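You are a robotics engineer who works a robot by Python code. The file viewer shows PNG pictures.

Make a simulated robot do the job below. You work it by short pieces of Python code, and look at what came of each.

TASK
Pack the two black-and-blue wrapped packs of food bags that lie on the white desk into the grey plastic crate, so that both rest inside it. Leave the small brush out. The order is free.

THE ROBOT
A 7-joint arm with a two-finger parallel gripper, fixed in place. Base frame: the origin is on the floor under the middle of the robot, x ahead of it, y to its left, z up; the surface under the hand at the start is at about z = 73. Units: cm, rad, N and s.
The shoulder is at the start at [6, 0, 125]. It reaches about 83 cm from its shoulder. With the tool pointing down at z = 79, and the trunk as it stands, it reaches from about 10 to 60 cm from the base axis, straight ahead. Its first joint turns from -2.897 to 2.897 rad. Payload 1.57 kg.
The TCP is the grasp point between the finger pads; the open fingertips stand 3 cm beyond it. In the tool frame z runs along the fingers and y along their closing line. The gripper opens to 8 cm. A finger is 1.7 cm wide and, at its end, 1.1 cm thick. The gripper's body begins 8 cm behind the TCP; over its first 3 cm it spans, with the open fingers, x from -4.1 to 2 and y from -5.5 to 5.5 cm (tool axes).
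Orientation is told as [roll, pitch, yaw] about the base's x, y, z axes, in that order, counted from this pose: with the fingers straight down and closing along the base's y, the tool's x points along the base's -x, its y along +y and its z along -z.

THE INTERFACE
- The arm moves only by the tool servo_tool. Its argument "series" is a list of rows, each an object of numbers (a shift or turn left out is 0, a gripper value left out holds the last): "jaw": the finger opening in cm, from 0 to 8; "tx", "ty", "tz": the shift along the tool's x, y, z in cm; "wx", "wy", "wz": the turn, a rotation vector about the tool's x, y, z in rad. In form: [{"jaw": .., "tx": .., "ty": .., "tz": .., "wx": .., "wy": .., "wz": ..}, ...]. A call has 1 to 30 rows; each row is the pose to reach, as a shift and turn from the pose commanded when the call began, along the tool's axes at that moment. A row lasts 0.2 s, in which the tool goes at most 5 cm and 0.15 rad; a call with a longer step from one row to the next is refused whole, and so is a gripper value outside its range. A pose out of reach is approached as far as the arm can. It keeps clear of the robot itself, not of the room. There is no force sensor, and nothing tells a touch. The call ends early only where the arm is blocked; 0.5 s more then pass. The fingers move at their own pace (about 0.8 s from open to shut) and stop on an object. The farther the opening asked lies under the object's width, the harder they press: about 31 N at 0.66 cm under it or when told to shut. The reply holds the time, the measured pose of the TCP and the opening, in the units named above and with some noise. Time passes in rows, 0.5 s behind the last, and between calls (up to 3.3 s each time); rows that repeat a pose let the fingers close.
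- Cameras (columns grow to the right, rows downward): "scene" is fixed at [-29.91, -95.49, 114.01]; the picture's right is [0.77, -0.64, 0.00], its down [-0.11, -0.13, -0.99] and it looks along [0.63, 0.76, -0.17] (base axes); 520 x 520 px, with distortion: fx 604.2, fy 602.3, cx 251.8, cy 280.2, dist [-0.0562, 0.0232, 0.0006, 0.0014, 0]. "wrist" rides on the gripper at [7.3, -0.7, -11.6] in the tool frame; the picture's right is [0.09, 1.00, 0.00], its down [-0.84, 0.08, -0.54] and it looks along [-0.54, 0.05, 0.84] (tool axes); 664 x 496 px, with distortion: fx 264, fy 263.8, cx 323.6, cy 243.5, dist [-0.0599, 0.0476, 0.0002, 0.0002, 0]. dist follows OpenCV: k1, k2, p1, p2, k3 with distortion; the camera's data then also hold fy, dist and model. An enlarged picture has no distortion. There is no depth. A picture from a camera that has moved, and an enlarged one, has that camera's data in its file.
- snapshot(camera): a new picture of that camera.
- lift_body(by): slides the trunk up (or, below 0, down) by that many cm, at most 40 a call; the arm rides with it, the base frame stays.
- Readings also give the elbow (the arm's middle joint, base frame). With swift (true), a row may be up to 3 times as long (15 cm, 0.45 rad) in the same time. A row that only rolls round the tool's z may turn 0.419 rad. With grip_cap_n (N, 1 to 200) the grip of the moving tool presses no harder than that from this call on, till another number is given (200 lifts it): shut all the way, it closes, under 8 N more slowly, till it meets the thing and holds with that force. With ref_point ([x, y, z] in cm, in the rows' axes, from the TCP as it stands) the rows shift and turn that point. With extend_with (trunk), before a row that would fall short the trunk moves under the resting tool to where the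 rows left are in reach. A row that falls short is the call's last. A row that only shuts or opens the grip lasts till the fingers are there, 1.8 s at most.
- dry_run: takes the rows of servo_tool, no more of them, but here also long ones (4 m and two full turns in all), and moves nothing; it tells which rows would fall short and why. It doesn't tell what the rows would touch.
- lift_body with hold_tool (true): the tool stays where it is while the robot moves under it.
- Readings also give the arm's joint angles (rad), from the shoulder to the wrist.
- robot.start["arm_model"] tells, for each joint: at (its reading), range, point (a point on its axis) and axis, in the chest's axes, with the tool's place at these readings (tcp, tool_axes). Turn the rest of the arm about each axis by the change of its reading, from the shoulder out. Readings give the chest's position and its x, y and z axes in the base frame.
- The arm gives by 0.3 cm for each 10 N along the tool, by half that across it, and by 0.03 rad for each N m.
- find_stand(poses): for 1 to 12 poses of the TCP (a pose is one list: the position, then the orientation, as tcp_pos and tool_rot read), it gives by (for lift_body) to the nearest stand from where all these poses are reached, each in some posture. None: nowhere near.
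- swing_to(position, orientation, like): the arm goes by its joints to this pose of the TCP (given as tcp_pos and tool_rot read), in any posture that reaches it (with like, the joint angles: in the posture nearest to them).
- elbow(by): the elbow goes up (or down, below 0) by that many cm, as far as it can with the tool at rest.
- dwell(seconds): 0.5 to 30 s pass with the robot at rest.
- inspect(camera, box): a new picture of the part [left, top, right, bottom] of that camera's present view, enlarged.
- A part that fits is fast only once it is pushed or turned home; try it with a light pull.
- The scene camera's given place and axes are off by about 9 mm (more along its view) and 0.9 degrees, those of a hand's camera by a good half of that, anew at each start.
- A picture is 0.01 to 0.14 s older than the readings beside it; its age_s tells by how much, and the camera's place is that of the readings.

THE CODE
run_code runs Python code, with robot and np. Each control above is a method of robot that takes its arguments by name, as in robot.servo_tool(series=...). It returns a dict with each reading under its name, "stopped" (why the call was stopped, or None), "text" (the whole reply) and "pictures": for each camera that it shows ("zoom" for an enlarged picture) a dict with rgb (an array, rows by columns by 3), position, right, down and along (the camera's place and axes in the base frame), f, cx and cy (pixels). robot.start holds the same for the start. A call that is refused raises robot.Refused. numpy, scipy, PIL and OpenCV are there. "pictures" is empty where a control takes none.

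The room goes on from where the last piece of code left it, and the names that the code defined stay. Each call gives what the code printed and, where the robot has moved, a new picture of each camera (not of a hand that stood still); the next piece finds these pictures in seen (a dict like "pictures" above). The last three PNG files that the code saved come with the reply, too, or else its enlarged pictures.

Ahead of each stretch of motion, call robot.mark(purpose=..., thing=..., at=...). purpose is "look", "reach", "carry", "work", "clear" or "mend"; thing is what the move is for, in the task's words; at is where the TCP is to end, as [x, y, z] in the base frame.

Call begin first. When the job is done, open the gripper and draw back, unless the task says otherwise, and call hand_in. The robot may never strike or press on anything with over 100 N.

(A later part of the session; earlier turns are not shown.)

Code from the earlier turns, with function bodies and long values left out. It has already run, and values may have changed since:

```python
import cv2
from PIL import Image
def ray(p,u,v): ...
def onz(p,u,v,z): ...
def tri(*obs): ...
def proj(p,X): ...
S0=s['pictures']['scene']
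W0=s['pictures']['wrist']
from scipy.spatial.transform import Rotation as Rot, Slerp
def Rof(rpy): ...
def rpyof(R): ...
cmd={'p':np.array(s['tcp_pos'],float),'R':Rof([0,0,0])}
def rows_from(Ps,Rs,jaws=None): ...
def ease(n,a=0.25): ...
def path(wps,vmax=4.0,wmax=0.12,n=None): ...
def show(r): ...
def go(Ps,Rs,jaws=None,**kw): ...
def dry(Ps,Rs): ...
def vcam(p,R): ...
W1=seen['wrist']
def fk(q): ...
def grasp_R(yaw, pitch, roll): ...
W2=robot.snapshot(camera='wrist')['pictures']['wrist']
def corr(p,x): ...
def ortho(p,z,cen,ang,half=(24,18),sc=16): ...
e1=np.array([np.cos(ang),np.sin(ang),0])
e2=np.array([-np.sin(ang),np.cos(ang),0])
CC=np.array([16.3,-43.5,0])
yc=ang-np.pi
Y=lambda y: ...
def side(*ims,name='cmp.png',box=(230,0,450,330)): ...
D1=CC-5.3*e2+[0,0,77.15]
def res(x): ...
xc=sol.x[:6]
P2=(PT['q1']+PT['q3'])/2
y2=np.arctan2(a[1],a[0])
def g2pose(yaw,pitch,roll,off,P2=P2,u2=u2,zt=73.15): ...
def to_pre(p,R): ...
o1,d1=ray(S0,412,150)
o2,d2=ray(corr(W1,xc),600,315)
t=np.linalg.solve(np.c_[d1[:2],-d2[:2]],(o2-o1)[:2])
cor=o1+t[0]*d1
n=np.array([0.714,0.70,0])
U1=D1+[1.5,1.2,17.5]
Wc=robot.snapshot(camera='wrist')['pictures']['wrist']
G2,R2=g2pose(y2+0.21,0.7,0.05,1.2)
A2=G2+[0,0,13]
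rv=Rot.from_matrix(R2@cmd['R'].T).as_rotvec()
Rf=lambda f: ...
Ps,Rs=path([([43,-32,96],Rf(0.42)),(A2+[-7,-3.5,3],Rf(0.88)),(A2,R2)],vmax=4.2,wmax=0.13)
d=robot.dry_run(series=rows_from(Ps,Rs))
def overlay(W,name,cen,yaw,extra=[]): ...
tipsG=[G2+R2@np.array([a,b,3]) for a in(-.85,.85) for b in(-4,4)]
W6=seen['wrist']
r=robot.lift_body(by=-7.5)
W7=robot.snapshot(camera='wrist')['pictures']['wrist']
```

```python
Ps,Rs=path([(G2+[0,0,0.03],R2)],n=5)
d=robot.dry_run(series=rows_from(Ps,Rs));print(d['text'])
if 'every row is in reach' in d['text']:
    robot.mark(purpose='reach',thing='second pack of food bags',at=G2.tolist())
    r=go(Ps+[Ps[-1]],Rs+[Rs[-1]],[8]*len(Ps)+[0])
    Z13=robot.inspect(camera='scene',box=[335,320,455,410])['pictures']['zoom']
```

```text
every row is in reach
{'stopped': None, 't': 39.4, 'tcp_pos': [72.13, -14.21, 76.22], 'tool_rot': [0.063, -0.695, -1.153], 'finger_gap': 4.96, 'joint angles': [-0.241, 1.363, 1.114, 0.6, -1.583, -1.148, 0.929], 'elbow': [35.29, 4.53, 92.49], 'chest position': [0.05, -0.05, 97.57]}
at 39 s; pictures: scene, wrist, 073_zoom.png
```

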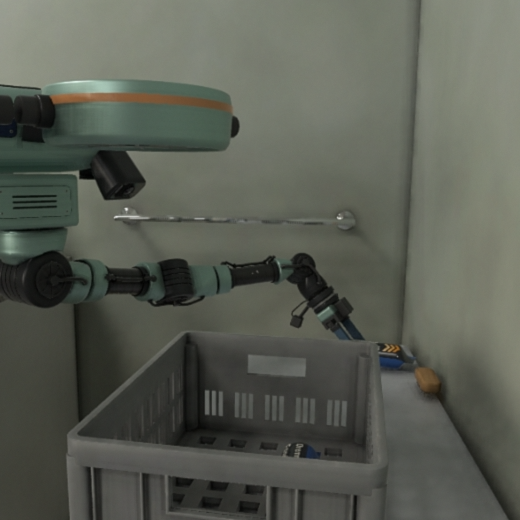

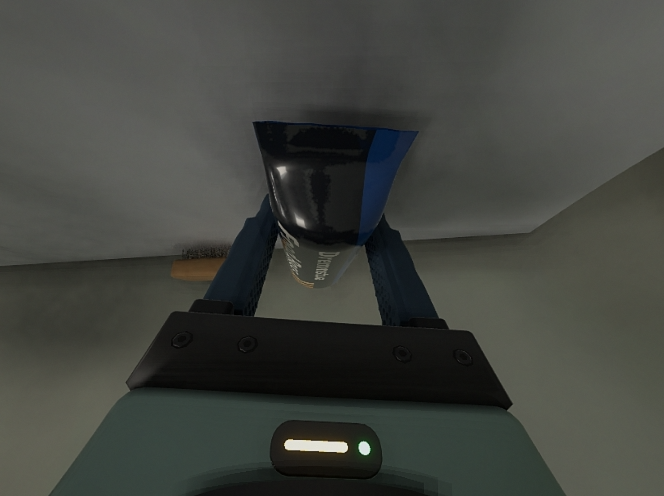

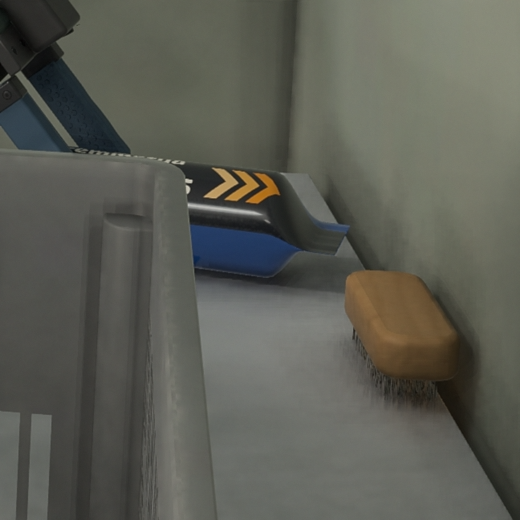

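```python
Wg2=seen['wrist']
L2=G2+[-9,0.5,5]
R2l=grasp_R(y2+0.1,0.7,0.02)
Ps,Rs=path([(G2+[-1.0,0.3,2.2],R2),(L2,R2l)],vmax=2.4,wmax=0.08)
robot.mark(purpose='carry',thing='second pack of food bags',at=L2.tolist())
r=go(Ps,Rs)
Wa2=robot.snapshot(camera='wrist')['pictures']['wrist']
side(Wg2,Wa2,box=(220,90,440,320))
```

```text
{'stopped': None, 't': 41.1, 'tcp_pos': [63.35, -13.73, 81.15], 'tool_rot': [0.03, -0.699, -1.236], 'finger_gap': 4.96, 'joint angles': [-0.565, 1.283, 1.14, 1.271, -1.546, -1.293, 0.644], 'elbow': [32.08, 13.08, 90.6], 'chest position': [-0.03, -0.14, 97.9]}
at 41 s; pictures: scene, wrist, cmp.png
```

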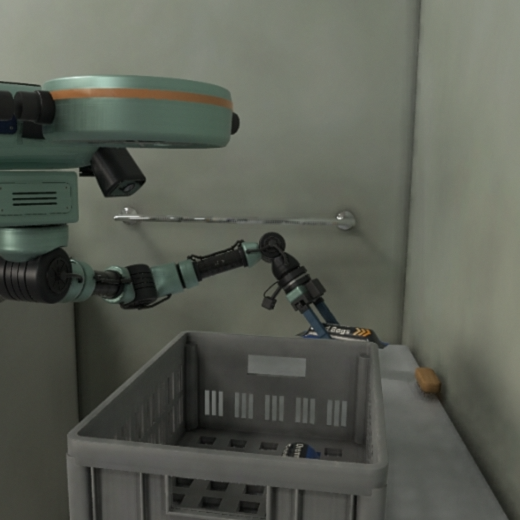

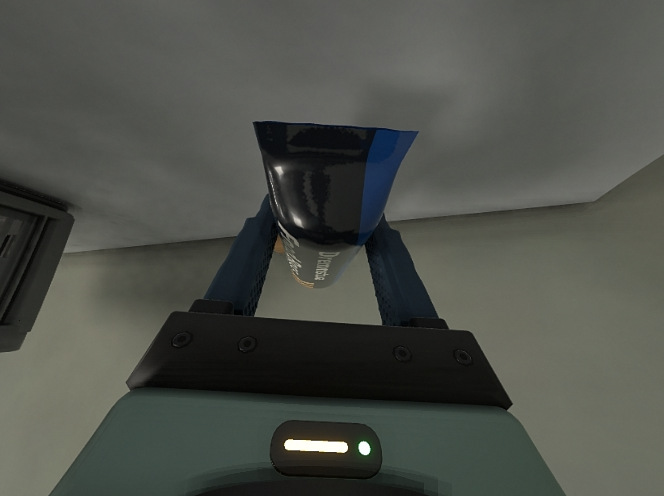

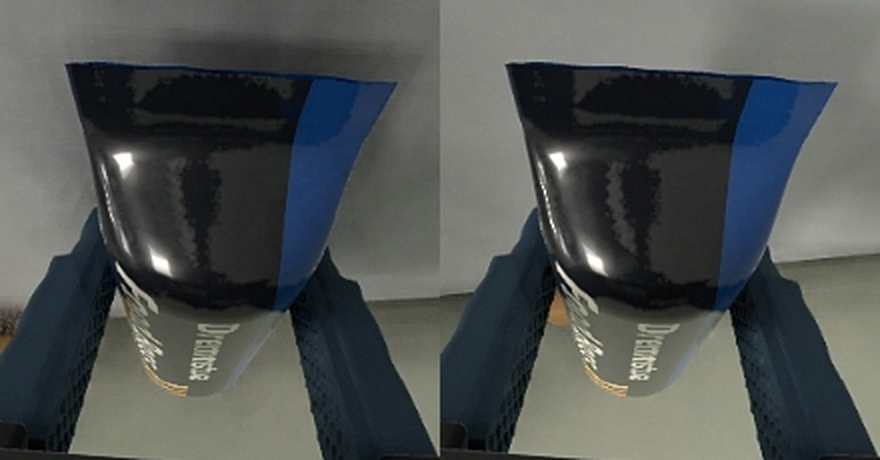

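```python
W0c=corr(W0,xc);W1c=corr(W1,xc);W2c=corr(W2,xc)
print('rim',tri((W0c,338,276),(W1c,190,255)),tri((W0c,486,198),(W1c,137,53)))
def ikstep(q,p,R,chest,it=30):
    q=np.array(q,float)
    for _ in range(it):
        t,Rt,_p=fk(q);e=np.r_[(p-chest-t)/100,Rot.from_matrix(R@Rt.T).as_rotvec()]
        if np.linalg.norm(e)<1e-4:break
        J=np.zeros((6,7))
        for i in range(7):
            dq=q.copy();dq[i]+=1e-5;t2,Rt2,_p=fk(dq);J[:,i]=np.r_[(t2-t)/100,Rot.from_matrix(Rt2@Rt.T).as_rotvec()]/1e-5
        q+=np.linalg.pinv(J)@e
    return q
def rim_pts(z=90):
    t=np.linspace(-1,1,81)[:,None];c=CC+[0,0,z]
    return np.vstack([c+19*e1+14*t*e2,c-19*e1+14*t*e2,c+14*e2+19*t*e1,c-14*e2+19*t*e1,c+20.5*e1+15*t*e2,c+15.5*e2+20*t*e1])
RP=rim_pts()
def segd(a,b):
    t=np.clip((RP-a)@(b-a)/((b-a)@(b-a)),0,1);return np.linalg.norm(RP-(a+t[:,None]*(b-a)),axis=1).min()
Rp=grasp_R(yc,0.7,0.0)
D2=CC+4.5*e2-3.3*e1+[0,0,77.3]
def carry2(start,Rstart):
    return [([48,-24,start[2]-0.8],grasp_R(-1.62,0.7,0.0)),([30,-35,97.5],grasp_R(-2.1,0.7,0)),(D2+[3.2,1.6,17.5],grasp_R(yc+0.06,0.7,0)),(D2+[0.3,0.2,9],Rp),(D2,Rp)]
qnow=r['joint angles'];save=dict(cmd)
for up in (17,20,24):
    cmd['p']=save['p']+[0,0,up];chest=np.array([0,0,97.9+up])
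    Ps,Rs=path(carry2(cmd['p'],cmd['R']),vmax=3.4,wmax=0.11);q=qnow;m=[]
    for p,R in zip(Ps,Rs):
        q=ikstep(q,p,R,chest);t,Rt,pts=fk(q);pts=pts+chest
        cam=p+R@np.array([7.3,-0.7,-11.6])
        m.append([segd(pts[1],pts[3]),segd(pts[3],pts[5]),segd(pts[5],p),segd(cam,cam+[0,0,1e-3])])
    print(up,len(Ps),'q',q,'elbow',pts[3],'wrist',pts[5],'min dist upper/fore/hand/cam',np.min(m,0))
cmd.update(save)
```

```text
rim (array([ 39.55, -42.01,  89.87]), [0.46, 0.46]) (array([ 21.95, -19.37,  88.69]), [0.08, 0.08])
17 29 q [ 0.02  0.89  1.73  1.81 -1.29 -1.02  0.68] elbow [28.96 -3.56 95.68] wrist [ 22.02 -32.88  94.51] min dist upper/fore/hand/cam [17.56  4.88  7.51  8.87]
20 29 q [ 0.02  0.83  1.76  1.74 -1.27 -0.99  0.75] elbow [27.76 -3.41 97.31] wrist [ 22.02 -32.88  94.51] min dist upper/fore/hand/cam [17.89  5.41  8.01  8.88]
24 29 q [ 0.02  0.76  1.77  1.62 -1.26 -0.95  0.86] elbow [26.1  -3.46 99.69] wrist [ 22.02 -32.88  94.51] min dist upper/fore/hand/cam [18.55  6.18  8.01  8.89]
at 41 s; pictures: none, as the robot has not moved
```

```python
robot.mark(purpose='carry',thing='second pack of food bags',at=(cmd['p']+[0,0,17]).tolist())
r=robot.lift_body(by=17);show(r);cmd['p']=cmd['p']+[0,0,17]
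if r['finger_gap']>4.5:
    r=robot.elbow(by=11);show(r)
    chest=np.array(r['chest position']);q=r['joint angles'];m=[]
    Ps,Rs=path(carry2(cmd['p'],cmd['R']),vmax=3.4,wmax=0.11)
    for p,R in zip(Ps,Rs):
        q=ikstep(q,p,R,chest);t,Rt,pts=fk(q);pts=pts+chest
        cam=p+R@np.array([7.3,-0.7,-11.6]);h=np.array([R[0,2],R[1,2],0]);h/=np.linalg.norm(h)
        m.append([segd(pts[1],pts[3]),segd(pts[3],pts[5]),segd(pts[5],p),segd(cam,cam+[0,0,1e-3]),segd(p-7.5*h+[0,0,-1.3],p+11.7*h+[0,0,-1.3])])
    print('q',q,'elbow',pts[3],'min dist upper/fore/hand/cam/pack',np.min(m,0));print(np.c_[np.array(Ps),m])
    print(robot.dry_run(series=rows_from(Ps,Rs))['text'])
```

```text
{'stopped': None, 't': 43.6, 'tcp_pos': [63.13, -13.64, 98.06], 'tool_rot': [0.03, -0.699, -1.236], 'finger_gap': 4.96, 'joint angles': [-0.572, 1.3, 1.161, 1.274, -1.567, -1.283, 0.641], 'elbow': [32.04, 13.77, 107.84], 'chest position': [0.03, 0.12, 114.56]}
{'stopped': None, 't': 45.1, 'tcp_pos': [63.23, -13.77, 98.08], 'tool_rot': [0.028, -0.699, -1.236], 'finger_gap': 4.96, 'joint angles': [-0.628, 1.564, 1.628, 1.267, -2.012, -0.939, 0.74], 'elbow': [32.25, 15.47, 116.97], 'chest position': [-0.06, -0.1, 117.4]}
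q [ 0.18  1.26  2.05  1.75 -1.59 -0.56  0.66] elbow [ 33.17  -7.81 107.01] min dist upper/fore/hand/cam/pack [22.92  7.55  7.51  8.87  5.22]
[[ 63.21 -13.92  98.23  36.44  43.1   35.44  40.12  31.73]
 [ 62.7  -14.26  98.19  36.45  43.01  34.84  39.68  30.96]
 [ 61.68 -14.96  98.11  36.48  42.79  33.62  38.81  29.42]
 [ 60.11 -16.03  97.99  36.51  42.36  31.76  37.47  27.06]
 [ 58.04 -17.43  97.84  36.53  41.64  29.32  35.7   23.99]
 [ 55.57 -19.08  97.69  36.54  40.63  26.44  33.61  20.39]
 [ 52.85 -20.87  97.55  36.53  39.21  23.33  31.31  16.58]
 [ 50.07 -22.67  97.46  36.51  37.31  20.2   28.97  12.91]
 [ 47.27 -24.47  97.44  36.47  35.47  17.17  26.66   9.61]
 [ 44.5  -26.3   97.45  36.39  33.7   14.27  24.37   7.06]
 [ 41.73 -28.15  97.46  36.26  32.    11.59  22.12   6.16]
 [ 38.96 -29.98  97.47  36.07  30.39   9.32  19.9    6.17]
 [ 36.14 -31.74  97.49  35.82  28.9    7.82  17.77   6.19]
 [ 33.26 -33.39  97.5   35.52  27.56   7.51  15.77   6.2 ]
 [ 30.28 -34.87  97.5   35.18  26.42   7.98  14.02   6.2 ]
 [ 27.21 -36.13  97.41  34.83  25.46   9.48  12.58   6.11]
 [ 24.08 -37.23  97.16  34.42  24.63  11.5   11.51   6.1 ]
 [ 20.95 -38.25  96.75  33.91  23.97  13.6   10.94   7.19]
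 [ 17.83 -39.23  96.15  33.26  23.37  13.22  10.55   9.06]
 [ 14.82 -40.26  95.19  32.38  22.69  11.77  10.66   9.14]
 [ 12.77 -41.16  92.87  31.    20.85  10.35  10.06   6.3 ]
 [ 11.75 -41.66  89.76  29.46  18.17   9.67   9.15   5.22]
 [ 11.2  -41.94  86.57  27.89  15.42   9.54   8.87   6.45]
 [ 11.04 -42.05  83.62  26.43  12.84   9.52   9.09   8.75]
 [ 10.94 -42.12  81.13  25.11  10.73   9.51   9.98  10.95]
 [ 10.9  -42.14  79.25  24.06   9.15   9.5   10.99  12.7 ]
 [ 10.89 -42.15  78.03  23.35   8.15   9.4   11.76  13.86]
 [ 10.88 -42.16  77.43  22.99   7.66   9.08  12.17  14.44]
 [ 10.88 -42.16  77.3   22.92   7.55   9.01  12.26  14.56]]
every row is in reach
at 45 s; pictures: scene, wrist
```

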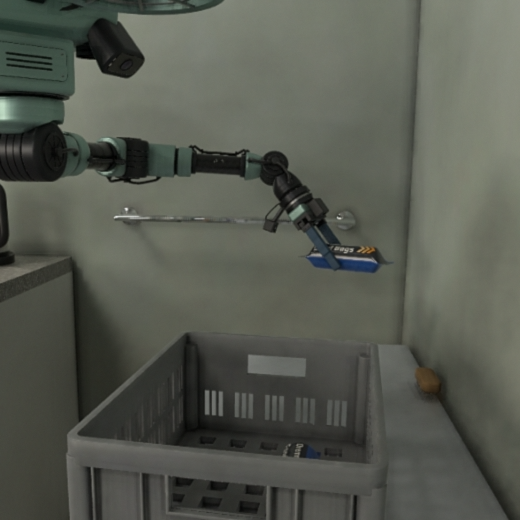

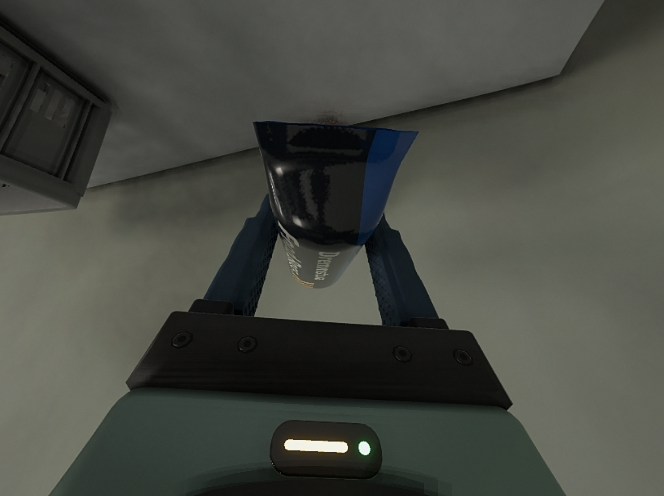

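```python
D2=CC+4.5*e2-3.3*e1+[0,0,77.38]
Ps,Rs=path(carry2(cmd['p'],cmd['R']),vmax=3.4,wmax=0.11)
robot.mark(purpose='carry',thing='second pack of food bags',at=D2.tolist())
r=go(Ps,Rs)
Z14=robot.inspect(camera='scene',box=[140,300,400,500])['pictures']['zoom']
```

```text
{'stopped': None, 't': 51.1, 'tcp_pos': [10.72, -42.03, 77.37], 'tool_rot': [-0.003, -0.698, -2.447], 'finger_gap': 4.96, 'joint angles': [0.18, 1.253, 2.042, 1.752, -1.571, -0.571, 0.641], 'elbow': [33.0, -8.06, 106.92], 'chest position': [-0.01, 0.08, 117.44]}
at 51 s; pictures: scene, wrist, 083_zoom.png
```

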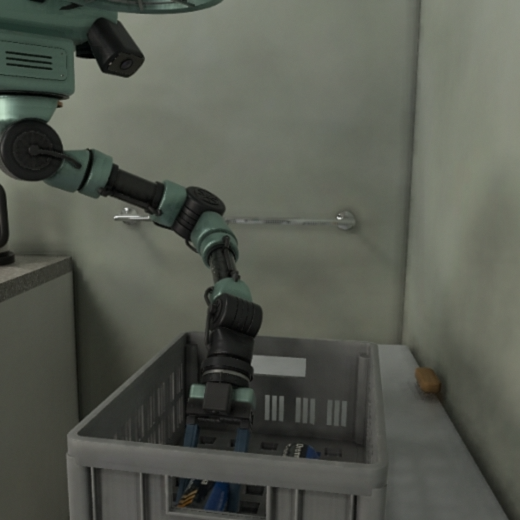

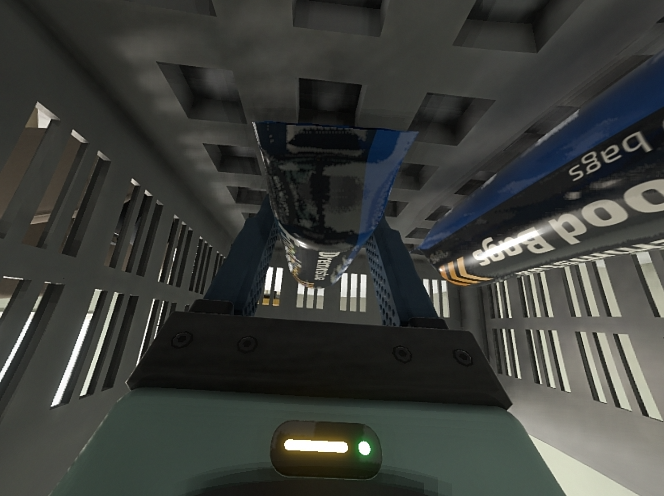

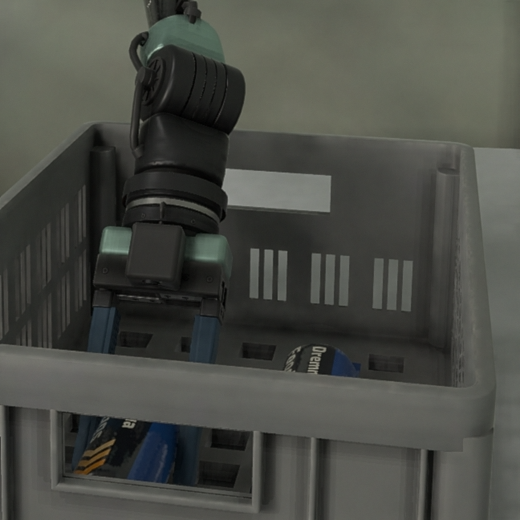

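```python
E=D2+[4.5,1.5,25]
Ps,Rs=path([(D2+[0.2,0.15,7],Rp),(D2+[2,1,16],grasp_R(yc,0.45,0)),(E,grasp_R(yc,0.05,0))],vmax=3.8,wmax=0.12)
d=robot.dry_run(series=rows_from(Ps,Rs));print(len(Ps),d['text'])
if 'every row is in reach' in d['text']:
    robot.mark(purpose='clear',thing='second pack of food bags',at=E.tolist())
    r=go([D2]+Ps,[Rp]+Rs,[7.4]+[7.4]*3+[8]*(len(Ps)-3))
    Z15=robot.inspect(camera='wrist',box=[190,20,510,260])['pictures']['zoom']
    S9=robot.snapshot(camera='scene')['pictures']['scene']
    Image.fromarray(np.hstack([S0['rgb'][300:],S9['rgb'][300:]])).save('ba.png')
    for n,b in {'crate':(70,420,200,500),'brush':(410,360,445,400)}.items():
        a=S0['rgb'][b[1]:b[3],b[0]:b[2]].mean(2).astype(np.float32);c=S9['rgb'][b[1]:b[3],b[0]:b[2]].mean(2).astype(np.float32)
        print(n,cv2.phaseCorrelate(a,c))
    Image.fromarray(np.clip(Z15['rgb'].astype(float)*1.6,0,255).astype(np.uint8)).save('final.png')
```

```text
10 every row is in reach
{'stopped': None, 't': 54.0, 'tcp_pos': [15.31, -40.51, 102.31], 'tool_rot': [-0.004, -0.049, -2.446], 'finger_gap': 7.95, 'joint angles': [0.396, 1.895, 1.599, 1.81, -1.897, -1.424, 0.262], 'elbow': [31.09, -13.85, 126.68], 'chest position': [-0.09, -0.0, 117.46]}
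crate ((0.4943303173440654, 0.08636692749900732), 0.8502767421581127)
brush ((-0.24363118678272855, -0.08810456785163012), 0.8167033539877997)
at 54 s; pictures: scene, wrist, ba.png, final.png
```

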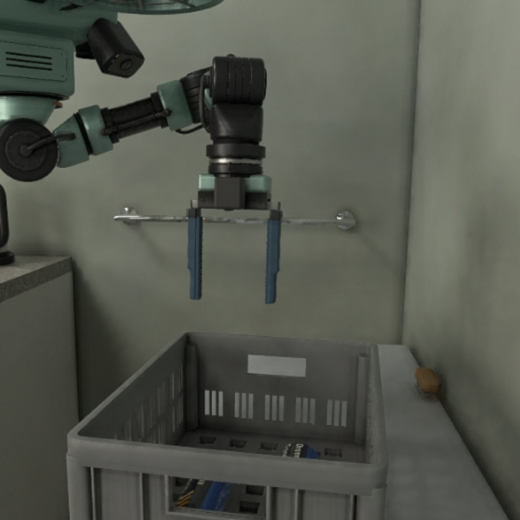

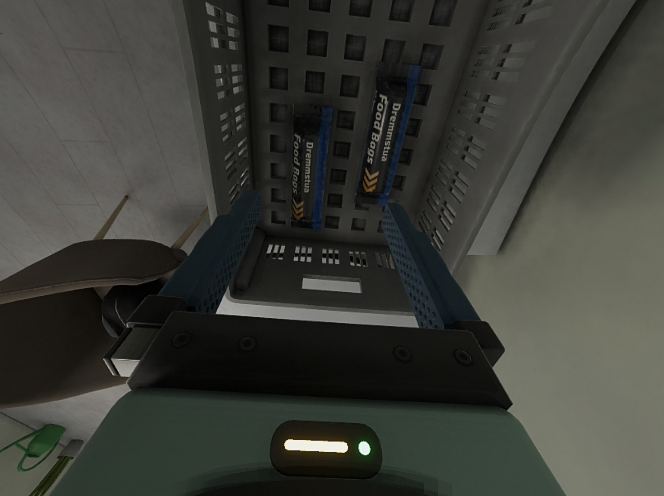

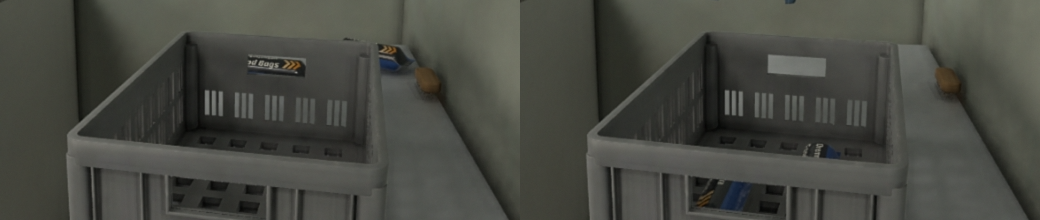

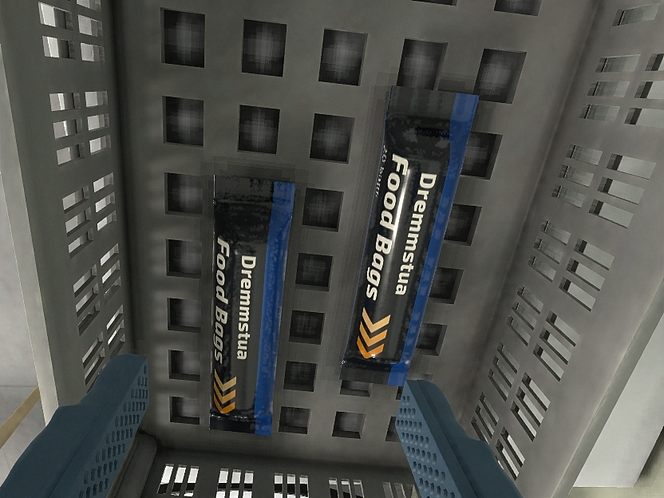

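Request:
hand_in()

```text
Handed in.
```

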